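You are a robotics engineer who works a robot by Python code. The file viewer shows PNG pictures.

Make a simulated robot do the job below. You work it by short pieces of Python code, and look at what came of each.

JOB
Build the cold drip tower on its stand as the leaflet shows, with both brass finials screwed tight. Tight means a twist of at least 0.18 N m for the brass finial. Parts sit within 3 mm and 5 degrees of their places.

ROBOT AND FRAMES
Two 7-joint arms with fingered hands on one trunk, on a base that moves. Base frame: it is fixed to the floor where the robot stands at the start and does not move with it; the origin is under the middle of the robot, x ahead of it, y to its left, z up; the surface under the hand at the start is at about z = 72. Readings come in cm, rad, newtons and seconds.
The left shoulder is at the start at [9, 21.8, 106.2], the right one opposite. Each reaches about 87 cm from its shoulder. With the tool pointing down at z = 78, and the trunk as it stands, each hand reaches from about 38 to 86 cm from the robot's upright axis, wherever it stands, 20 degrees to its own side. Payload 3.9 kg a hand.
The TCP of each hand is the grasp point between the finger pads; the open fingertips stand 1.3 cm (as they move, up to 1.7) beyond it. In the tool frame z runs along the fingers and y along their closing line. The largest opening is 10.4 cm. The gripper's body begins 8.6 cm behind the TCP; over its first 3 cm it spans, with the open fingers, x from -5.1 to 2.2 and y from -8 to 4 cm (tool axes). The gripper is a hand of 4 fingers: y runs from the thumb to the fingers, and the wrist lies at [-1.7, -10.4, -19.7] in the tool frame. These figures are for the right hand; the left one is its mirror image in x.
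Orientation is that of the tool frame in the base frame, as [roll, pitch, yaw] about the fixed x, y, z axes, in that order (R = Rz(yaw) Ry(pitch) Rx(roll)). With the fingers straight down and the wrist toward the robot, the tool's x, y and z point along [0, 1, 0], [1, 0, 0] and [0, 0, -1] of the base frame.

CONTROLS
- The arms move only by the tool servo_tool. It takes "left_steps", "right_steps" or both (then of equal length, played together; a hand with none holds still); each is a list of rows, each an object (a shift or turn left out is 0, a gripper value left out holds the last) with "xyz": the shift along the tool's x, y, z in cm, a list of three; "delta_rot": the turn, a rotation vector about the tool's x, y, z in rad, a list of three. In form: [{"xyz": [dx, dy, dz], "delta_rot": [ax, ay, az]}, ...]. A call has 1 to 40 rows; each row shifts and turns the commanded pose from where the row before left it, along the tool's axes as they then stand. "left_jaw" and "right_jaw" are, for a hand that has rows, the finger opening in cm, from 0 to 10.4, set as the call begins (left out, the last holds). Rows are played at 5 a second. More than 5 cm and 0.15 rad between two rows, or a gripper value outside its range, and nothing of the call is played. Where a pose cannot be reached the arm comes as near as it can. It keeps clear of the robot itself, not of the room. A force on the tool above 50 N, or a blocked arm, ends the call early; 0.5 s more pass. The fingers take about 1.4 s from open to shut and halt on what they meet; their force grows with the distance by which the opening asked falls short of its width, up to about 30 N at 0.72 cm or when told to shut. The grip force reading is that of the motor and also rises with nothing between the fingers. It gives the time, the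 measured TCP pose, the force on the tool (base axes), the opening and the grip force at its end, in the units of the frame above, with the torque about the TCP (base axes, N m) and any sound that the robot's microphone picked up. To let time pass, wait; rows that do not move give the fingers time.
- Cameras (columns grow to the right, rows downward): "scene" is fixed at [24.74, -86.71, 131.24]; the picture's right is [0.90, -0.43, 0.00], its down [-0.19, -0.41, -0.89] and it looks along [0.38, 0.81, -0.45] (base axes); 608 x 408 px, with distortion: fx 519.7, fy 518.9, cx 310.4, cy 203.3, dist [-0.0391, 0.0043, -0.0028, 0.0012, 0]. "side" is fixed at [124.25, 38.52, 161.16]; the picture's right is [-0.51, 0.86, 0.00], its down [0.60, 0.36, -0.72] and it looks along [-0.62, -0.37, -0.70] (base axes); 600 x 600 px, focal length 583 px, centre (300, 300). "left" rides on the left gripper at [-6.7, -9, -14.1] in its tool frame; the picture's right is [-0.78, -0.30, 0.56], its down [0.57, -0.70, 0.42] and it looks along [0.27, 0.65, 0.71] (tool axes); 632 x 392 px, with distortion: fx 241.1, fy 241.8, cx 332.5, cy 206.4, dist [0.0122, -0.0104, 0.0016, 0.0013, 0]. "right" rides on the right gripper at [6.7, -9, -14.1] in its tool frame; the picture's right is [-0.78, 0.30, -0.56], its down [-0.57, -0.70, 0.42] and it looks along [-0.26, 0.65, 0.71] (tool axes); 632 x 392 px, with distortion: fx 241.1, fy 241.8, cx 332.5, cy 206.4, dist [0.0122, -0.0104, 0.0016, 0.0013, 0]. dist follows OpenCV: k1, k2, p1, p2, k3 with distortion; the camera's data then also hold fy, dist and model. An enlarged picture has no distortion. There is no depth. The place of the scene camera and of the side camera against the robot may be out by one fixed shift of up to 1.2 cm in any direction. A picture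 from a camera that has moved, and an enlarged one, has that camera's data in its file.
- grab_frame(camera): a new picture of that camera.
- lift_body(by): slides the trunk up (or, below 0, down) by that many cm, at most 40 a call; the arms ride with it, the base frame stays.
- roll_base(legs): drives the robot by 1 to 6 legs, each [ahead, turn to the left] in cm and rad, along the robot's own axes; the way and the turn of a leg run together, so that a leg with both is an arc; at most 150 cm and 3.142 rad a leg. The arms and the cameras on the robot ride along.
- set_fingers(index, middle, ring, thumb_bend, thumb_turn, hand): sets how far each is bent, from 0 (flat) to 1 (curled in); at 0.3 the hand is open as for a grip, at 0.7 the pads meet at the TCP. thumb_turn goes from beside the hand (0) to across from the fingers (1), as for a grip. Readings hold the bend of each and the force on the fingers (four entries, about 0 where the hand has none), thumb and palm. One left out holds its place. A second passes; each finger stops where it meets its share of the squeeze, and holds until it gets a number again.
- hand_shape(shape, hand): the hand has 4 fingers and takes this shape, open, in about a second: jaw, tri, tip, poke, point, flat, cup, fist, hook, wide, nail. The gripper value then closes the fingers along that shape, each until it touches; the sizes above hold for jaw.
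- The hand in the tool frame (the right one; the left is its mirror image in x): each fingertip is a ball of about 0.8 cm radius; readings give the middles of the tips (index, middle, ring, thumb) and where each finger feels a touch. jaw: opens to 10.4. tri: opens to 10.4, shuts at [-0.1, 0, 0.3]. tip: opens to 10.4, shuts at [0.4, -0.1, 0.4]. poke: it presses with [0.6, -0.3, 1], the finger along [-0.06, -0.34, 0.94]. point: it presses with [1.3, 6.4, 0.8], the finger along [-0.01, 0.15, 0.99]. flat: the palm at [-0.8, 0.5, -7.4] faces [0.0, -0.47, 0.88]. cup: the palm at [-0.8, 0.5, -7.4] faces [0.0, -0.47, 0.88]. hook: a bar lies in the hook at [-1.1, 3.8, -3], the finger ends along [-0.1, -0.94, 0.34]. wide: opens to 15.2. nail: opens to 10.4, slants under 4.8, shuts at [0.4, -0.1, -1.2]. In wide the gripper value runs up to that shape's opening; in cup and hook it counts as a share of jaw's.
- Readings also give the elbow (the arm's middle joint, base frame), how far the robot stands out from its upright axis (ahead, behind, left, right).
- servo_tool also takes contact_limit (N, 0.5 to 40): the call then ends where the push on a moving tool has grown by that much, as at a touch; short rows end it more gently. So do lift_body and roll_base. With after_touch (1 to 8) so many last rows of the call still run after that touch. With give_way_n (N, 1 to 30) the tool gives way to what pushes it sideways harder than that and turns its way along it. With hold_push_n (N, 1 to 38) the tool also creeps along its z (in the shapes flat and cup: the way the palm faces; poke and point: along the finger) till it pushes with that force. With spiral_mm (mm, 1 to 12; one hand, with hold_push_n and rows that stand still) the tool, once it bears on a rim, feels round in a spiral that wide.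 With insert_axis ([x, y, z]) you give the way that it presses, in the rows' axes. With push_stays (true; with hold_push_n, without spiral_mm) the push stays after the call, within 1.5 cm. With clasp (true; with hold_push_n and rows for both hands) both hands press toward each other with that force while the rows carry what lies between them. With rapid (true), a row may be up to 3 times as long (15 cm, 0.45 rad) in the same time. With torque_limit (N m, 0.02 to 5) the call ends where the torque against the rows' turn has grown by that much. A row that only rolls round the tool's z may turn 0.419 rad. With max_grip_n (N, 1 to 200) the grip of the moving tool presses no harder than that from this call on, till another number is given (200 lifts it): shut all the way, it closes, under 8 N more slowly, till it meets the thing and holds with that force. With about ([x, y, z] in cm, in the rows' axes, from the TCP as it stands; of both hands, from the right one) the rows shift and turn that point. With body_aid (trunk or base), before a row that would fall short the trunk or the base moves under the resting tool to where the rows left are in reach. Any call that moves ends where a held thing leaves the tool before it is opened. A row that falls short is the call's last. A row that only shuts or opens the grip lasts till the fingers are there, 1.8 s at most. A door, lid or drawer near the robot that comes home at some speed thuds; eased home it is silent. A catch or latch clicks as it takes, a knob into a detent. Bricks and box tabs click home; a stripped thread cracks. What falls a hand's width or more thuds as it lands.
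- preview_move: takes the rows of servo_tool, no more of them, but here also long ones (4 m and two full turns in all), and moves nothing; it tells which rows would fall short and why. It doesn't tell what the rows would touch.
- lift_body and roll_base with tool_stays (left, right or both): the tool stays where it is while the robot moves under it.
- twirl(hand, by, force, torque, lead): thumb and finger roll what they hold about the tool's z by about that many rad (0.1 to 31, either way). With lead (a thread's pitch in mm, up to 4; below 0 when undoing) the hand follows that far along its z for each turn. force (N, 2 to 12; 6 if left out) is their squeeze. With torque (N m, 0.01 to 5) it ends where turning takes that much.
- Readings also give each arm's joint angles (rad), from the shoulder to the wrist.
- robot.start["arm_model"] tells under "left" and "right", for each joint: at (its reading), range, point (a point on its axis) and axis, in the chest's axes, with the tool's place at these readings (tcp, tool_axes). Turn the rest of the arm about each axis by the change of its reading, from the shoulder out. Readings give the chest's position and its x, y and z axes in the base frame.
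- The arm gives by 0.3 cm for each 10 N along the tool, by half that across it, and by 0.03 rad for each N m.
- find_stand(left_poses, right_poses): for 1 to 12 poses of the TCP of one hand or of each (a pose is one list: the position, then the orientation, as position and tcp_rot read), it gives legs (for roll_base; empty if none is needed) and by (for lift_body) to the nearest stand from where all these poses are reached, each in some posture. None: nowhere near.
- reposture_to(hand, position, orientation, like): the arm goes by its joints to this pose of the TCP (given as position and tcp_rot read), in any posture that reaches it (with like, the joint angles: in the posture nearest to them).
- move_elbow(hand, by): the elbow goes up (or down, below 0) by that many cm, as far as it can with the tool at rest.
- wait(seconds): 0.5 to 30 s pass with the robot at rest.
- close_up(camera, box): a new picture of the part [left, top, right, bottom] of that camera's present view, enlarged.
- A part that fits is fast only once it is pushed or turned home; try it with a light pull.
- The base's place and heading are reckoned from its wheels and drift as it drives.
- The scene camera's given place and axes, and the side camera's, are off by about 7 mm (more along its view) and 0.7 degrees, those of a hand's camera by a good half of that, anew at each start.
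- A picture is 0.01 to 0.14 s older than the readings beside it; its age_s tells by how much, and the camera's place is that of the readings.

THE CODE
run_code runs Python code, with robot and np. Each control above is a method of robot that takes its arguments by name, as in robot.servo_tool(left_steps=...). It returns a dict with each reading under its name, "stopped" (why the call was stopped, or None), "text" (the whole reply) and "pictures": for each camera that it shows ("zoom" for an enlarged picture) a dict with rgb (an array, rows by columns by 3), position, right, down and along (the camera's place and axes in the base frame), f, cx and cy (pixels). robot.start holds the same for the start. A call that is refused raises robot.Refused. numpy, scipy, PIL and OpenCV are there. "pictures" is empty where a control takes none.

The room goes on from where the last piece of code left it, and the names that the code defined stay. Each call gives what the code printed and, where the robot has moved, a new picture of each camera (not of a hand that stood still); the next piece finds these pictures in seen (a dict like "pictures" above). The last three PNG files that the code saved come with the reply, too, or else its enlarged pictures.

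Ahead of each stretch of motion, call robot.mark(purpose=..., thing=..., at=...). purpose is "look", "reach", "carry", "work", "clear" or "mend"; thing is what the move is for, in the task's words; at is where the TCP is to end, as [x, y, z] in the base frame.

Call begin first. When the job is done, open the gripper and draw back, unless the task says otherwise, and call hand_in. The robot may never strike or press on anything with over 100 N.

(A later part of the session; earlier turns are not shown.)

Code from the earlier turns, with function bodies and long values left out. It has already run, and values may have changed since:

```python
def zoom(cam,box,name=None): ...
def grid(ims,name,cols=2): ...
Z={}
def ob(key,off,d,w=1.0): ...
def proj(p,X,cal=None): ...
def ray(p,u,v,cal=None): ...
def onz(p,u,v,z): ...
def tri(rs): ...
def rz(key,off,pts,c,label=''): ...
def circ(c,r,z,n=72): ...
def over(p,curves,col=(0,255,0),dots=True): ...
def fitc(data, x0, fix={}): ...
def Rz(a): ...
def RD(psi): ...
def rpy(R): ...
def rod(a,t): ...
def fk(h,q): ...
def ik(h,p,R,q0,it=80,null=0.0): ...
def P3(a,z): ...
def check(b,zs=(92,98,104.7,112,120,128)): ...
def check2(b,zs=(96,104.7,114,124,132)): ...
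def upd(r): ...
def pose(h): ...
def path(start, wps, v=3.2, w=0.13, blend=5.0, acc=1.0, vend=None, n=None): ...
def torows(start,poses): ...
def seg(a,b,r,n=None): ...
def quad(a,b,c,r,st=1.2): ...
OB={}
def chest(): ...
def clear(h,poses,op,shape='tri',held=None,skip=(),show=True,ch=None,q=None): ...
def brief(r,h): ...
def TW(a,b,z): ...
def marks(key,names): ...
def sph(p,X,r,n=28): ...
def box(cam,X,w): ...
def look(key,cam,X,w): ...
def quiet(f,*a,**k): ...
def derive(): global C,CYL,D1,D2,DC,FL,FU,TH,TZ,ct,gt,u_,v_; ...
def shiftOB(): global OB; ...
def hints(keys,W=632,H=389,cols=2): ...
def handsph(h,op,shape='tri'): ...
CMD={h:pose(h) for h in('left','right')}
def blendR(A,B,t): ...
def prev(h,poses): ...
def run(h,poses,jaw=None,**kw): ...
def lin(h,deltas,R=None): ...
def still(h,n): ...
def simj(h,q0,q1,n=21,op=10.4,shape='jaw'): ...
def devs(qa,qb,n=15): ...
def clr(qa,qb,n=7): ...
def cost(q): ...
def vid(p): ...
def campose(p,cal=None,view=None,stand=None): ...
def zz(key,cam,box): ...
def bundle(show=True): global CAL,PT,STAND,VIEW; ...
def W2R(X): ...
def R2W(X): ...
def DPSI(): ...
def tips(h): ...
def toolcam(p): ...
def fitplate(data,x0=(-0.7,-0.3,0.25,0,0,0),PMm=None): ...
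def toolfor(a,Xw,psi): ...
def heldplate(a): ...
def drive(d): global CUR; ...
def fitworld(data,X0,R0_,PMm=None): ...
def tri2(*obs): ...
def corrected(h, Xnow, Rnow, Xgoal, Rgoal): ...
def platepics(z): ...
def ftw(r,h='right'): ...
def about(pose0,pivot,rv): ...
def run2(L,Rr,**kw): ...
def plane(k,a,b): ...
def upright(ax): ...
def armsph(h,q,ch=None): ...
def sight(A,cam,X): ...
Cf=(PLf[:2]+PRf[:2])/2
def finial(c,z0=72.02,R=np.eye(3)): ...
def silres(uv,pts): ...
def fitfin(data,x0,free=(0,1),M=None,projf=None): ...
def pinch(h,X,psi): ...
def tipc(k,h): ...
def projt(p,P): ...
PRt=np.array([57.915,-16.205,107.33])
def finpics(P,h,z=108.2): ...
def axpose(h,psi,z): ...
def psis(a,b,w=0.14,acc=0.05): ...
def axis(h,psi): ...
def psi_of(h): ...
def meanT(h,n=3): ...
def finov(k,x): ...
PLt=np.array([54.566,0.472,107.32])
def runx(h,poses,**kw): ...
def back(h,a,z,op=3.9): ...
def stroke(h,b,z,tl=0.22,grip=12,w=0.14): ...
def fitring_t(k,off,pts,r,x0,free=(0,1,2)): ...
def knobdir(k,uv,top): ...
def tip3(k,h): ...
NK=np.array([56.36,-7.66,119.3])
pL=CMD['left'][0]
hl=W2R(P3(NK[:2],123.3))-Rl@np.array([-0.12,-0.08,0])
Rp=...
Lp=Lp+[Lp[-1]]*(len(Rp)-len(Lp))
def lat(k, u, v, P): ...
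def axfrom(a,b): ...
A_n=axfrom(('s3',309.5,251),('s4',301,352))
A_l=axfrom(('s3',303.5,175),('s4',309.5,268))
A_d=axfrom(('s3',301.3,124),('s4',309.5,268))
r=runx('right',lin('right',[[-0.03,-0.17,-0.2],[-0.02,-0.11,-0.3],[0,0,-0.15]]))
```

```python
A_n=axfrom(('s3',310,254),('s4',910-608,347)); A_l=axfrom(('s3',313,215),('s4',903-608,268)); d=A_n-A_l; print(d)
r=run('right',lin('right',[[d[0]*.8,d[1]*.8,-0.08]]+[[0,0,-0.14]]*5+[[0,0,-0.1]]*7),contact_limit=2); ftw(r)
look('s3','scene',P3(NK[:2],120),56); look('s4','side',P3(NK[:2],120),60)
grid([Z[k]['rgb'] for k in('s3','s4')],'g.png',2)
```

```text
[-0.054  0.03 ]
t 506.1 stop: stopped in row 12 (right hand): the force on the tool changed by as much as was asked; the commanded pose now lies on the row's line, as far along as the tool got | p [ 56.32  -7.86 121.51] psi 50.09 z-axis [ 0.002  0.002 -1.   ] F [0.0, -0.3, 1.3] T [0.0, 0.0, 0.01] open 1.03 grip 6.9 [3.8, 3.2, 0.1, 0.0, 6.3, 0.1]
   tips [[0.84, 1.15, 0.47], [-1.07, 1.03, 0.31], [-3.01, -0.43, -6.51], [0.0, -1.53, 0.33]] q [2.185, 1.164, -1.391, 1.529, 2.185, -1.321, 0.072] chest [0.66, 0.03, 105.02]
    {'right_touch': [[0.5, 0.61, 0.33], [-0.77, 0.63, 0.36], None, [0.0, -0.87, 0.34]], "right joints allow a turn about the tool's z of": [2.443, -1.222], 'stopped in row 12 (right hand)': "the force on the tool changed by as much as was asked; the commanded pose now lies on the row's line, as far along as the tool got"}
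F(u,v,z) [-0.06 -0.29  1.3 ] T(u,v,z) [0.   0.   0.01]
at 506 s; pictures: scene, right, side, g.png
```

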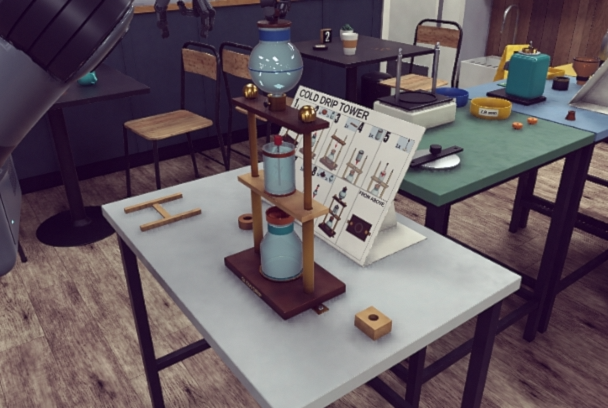

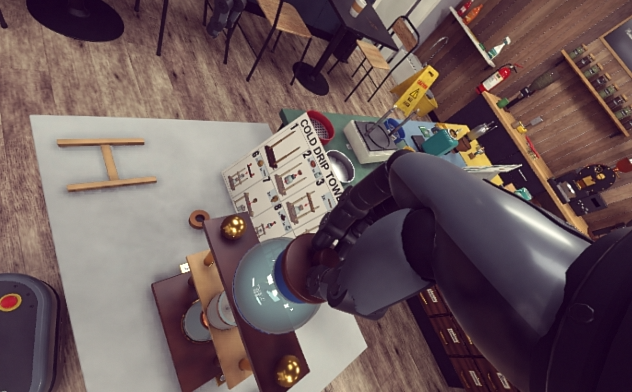

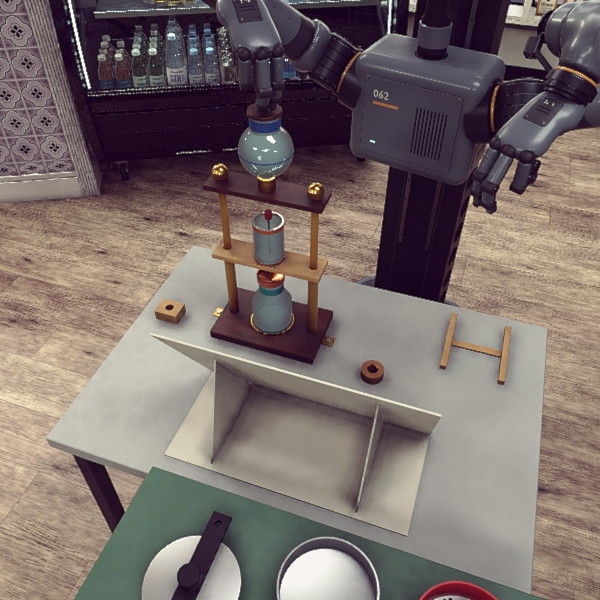

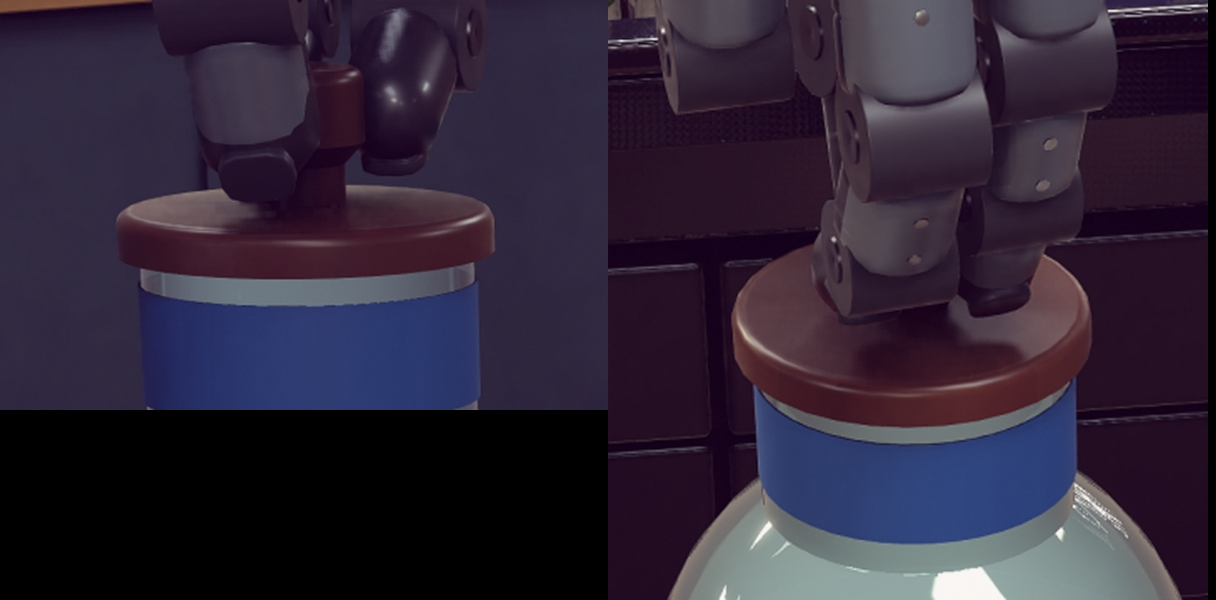

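```python
OB['lidon']=np.array([[NK[0],NK[1],119.0,2.7],[NK[0],NK[1],121.0,1.0]])
pR=CMD['right'][0]; park=np.array([50,-27,126.])
Rp=path(CMD['right'],[(pR+[0,0,6.0],None),(park,RD(35))],v=2.8,acc=0.6,blend=3)
q=clear('right',Rp[3:],7,'tri'); prev('right',Rp); A,pts=armsph('right',q); print([round(sight(A,'scene',np.array([56.3,-7.8,z])),1) for z in(80,100,110,121)])
robot.mark(purpose='clear',thing='dark lid',at=list(park))
r=run('right',still('right',2),jaw=3.6)
Rp=path(CMD['right'],[(pR+[0,0,6.0],None),(park,RD(35))],v=2.8,acc=0.6,blend=3)
r=run('right',Rp,jaw=7.0)
look('z1','scene',P3(Cf,112.5),190); look('z2','scene',P3(Cf,88),260); look('z3','side',P3(Cf,112),170); look('z4','side',P3(Cf,88),190)
grid([Z[k]['rgb'] for k in('z1','z2','z3','z4')],'g.png',2)
```

```text
11 rows; near: {('hand', 'lidon'): (3.8, 2)} | joint margin 0.36 err 0.00 arm low 101 q [ 2.011  1.552 -1.073  1.612  2.088 -1.643  0.121]
preview: every row is in reach
[np.float64(16.3), np.float64(13.6), np.float64(11.3), np.float64(8.3)]
t 507.7 stop: None | p [ 56.12  -7.76 121.61] psi 50.09 z-axis [ 0.002  0.002 -1.   ] F [0.7, 0.4, 1.1] T [0.0, 0.01, 0.01] open 3.5 grip 0.1 [0.0, 0.1, 0.0, 0.0, 0.0, 0.0]
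   tips [[0.89, 2.53, 0.36], [-1.13, 2.57, 0.32], [-3.05, -0.67, -5.46], [0.08, -2.66, 0.33]] q [2.185, 1.168, -1.391, 1.532, 2.187, -1.321, 0.072] chest [0.66, 0.02, 105.02]
    {'left_mean force': [0.03, -0.14, -0.07], 'right_mean force': [0.13, -0.05, 0.25], "right joints allow a turn about the tool's z of": [2.443, -1.222]}
t 510.9 stop: None | p [ 50.02 -26.86 125.84] psi 35.25 z-axis [-0.002 -0.003 -1.   ] F [0.6, -0.8, 0.1] T [0.02, -0.01, -0.01] open 7.03 grip 0.1 [0.0, 0.0, 0.0, 0.0, 0.0, 0.0]
   tips [[1.03, 4.16, 0.39], [-1.09, 4.31, 0.35], [-3.05, -0.67, -5.46], [0.0, -4.4, 0.29]] q [2.251, 1.58, -1.377, 1.616, 2.161, -1.58, 0.08] chest [0.66, 0.02, 105.05]
    {"right joints allow a turn about the tool's z of": [2.269, -1.047]}
at 511 s; pictures: scene, right, side, g.png
```

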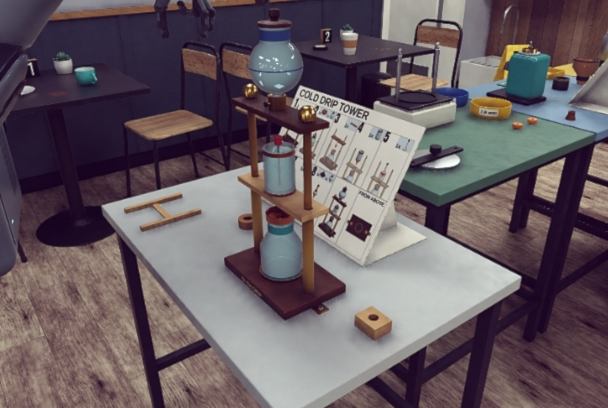

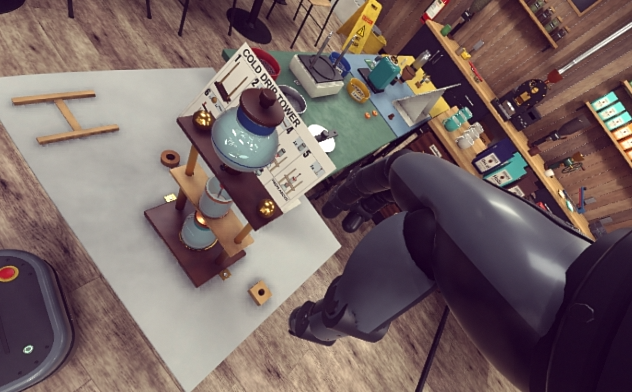

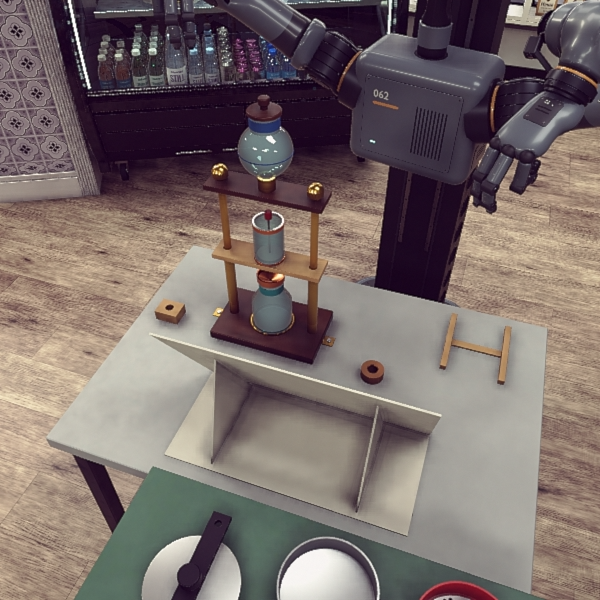

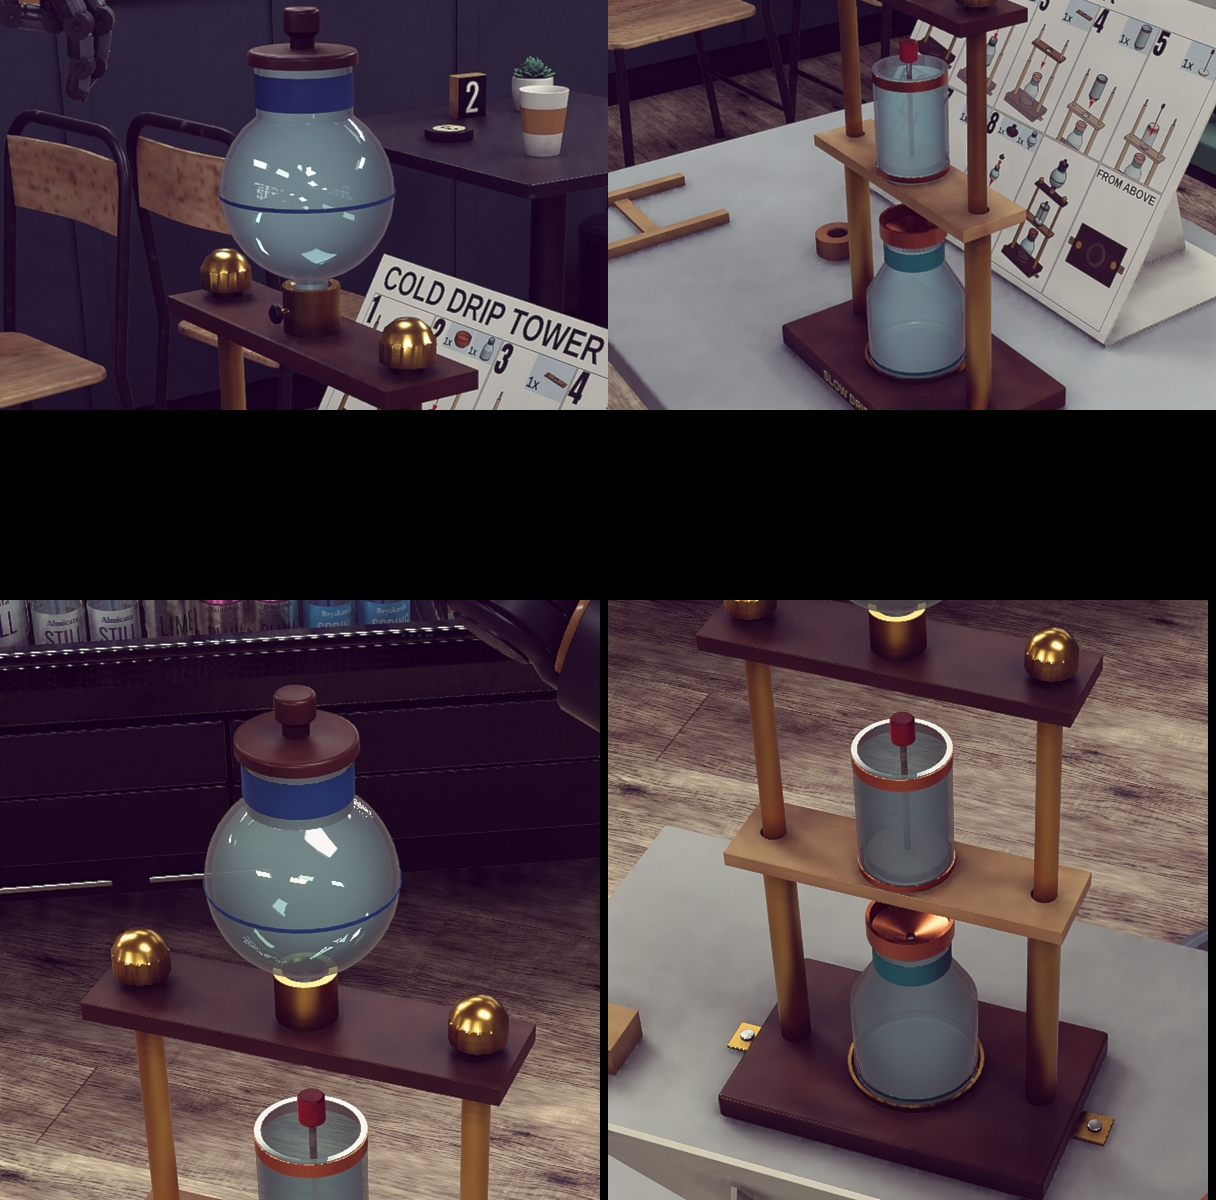

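```python
Cax=(PLt[:2]+PRt[:2])/2; print(Cax)
def axl(k,z0,z1): return over(k,[np.c_[np.tile(Cax,(30,1)),np.linspace(z0,z1,30)]])
look('y1','scene',P3(Cax,119.5),70); look('y2','scene',P3(Cax,98),90); look('y3','scene',P3(Cax,87.5),80); look('y4','scene',P3(Cax,76.5),100)
look('y5','side',P3(Cax,119),70); look('y6','side',P3(Cax,96.5),76); look('y7','side',P3(Cax,86.5),60); look('y8','side',P3(Cax,77),80)
grid([axl('y1',115,124),axl('y2',91,104),axl('y3',82,93),axl('y4',74,82)],'g.png',2)
grid([axl('y5',115,124),axl('y6',91,104),axl('y7',82,93),axl('y8',74,82)],'g2.png',2)
```

```text
[56.24  -7.866]
at 511 s; pictures: g.png, g2.png
```

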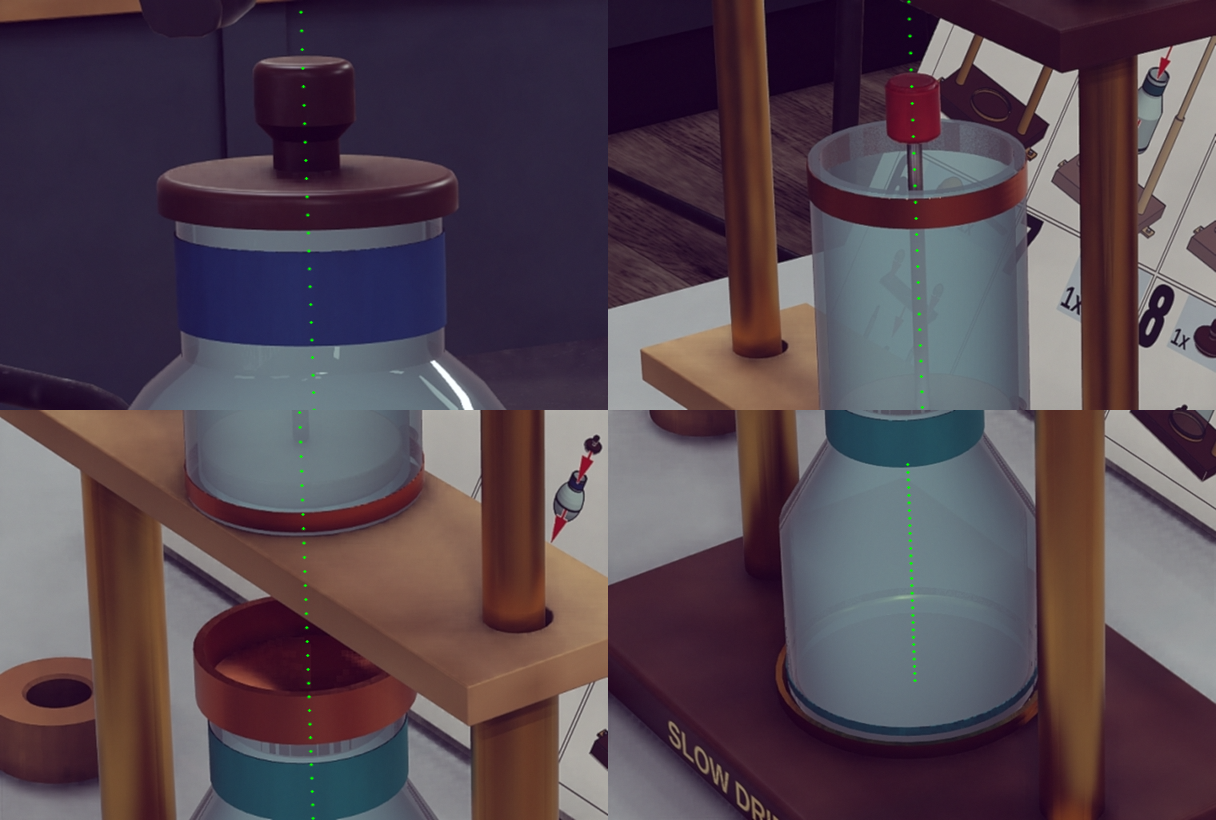

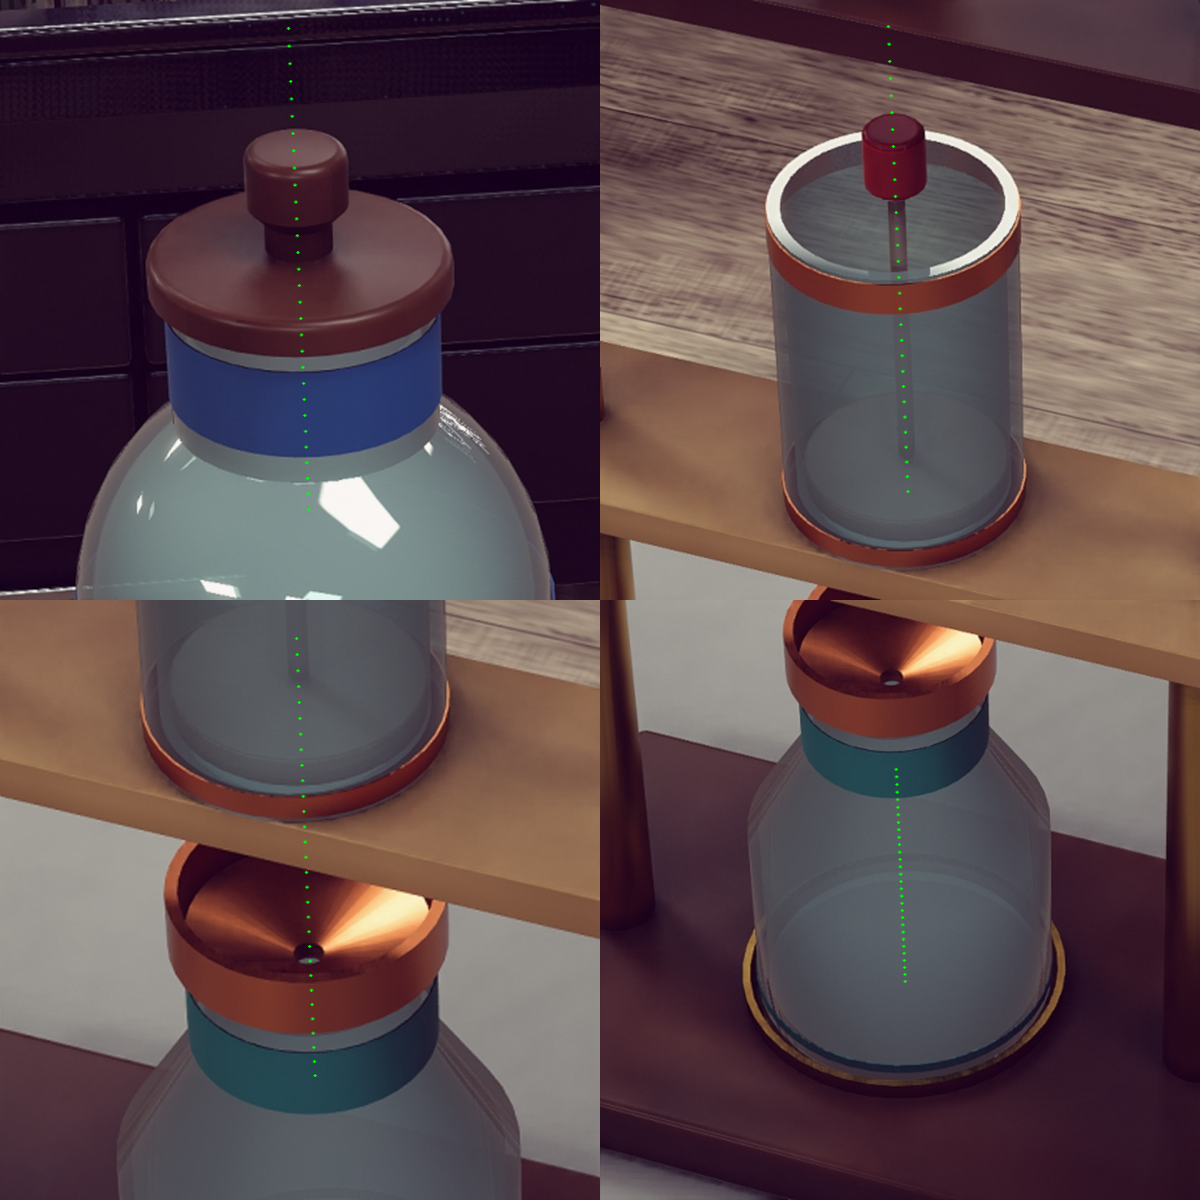

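Request:
hand_in()

```text
Handed in.
```

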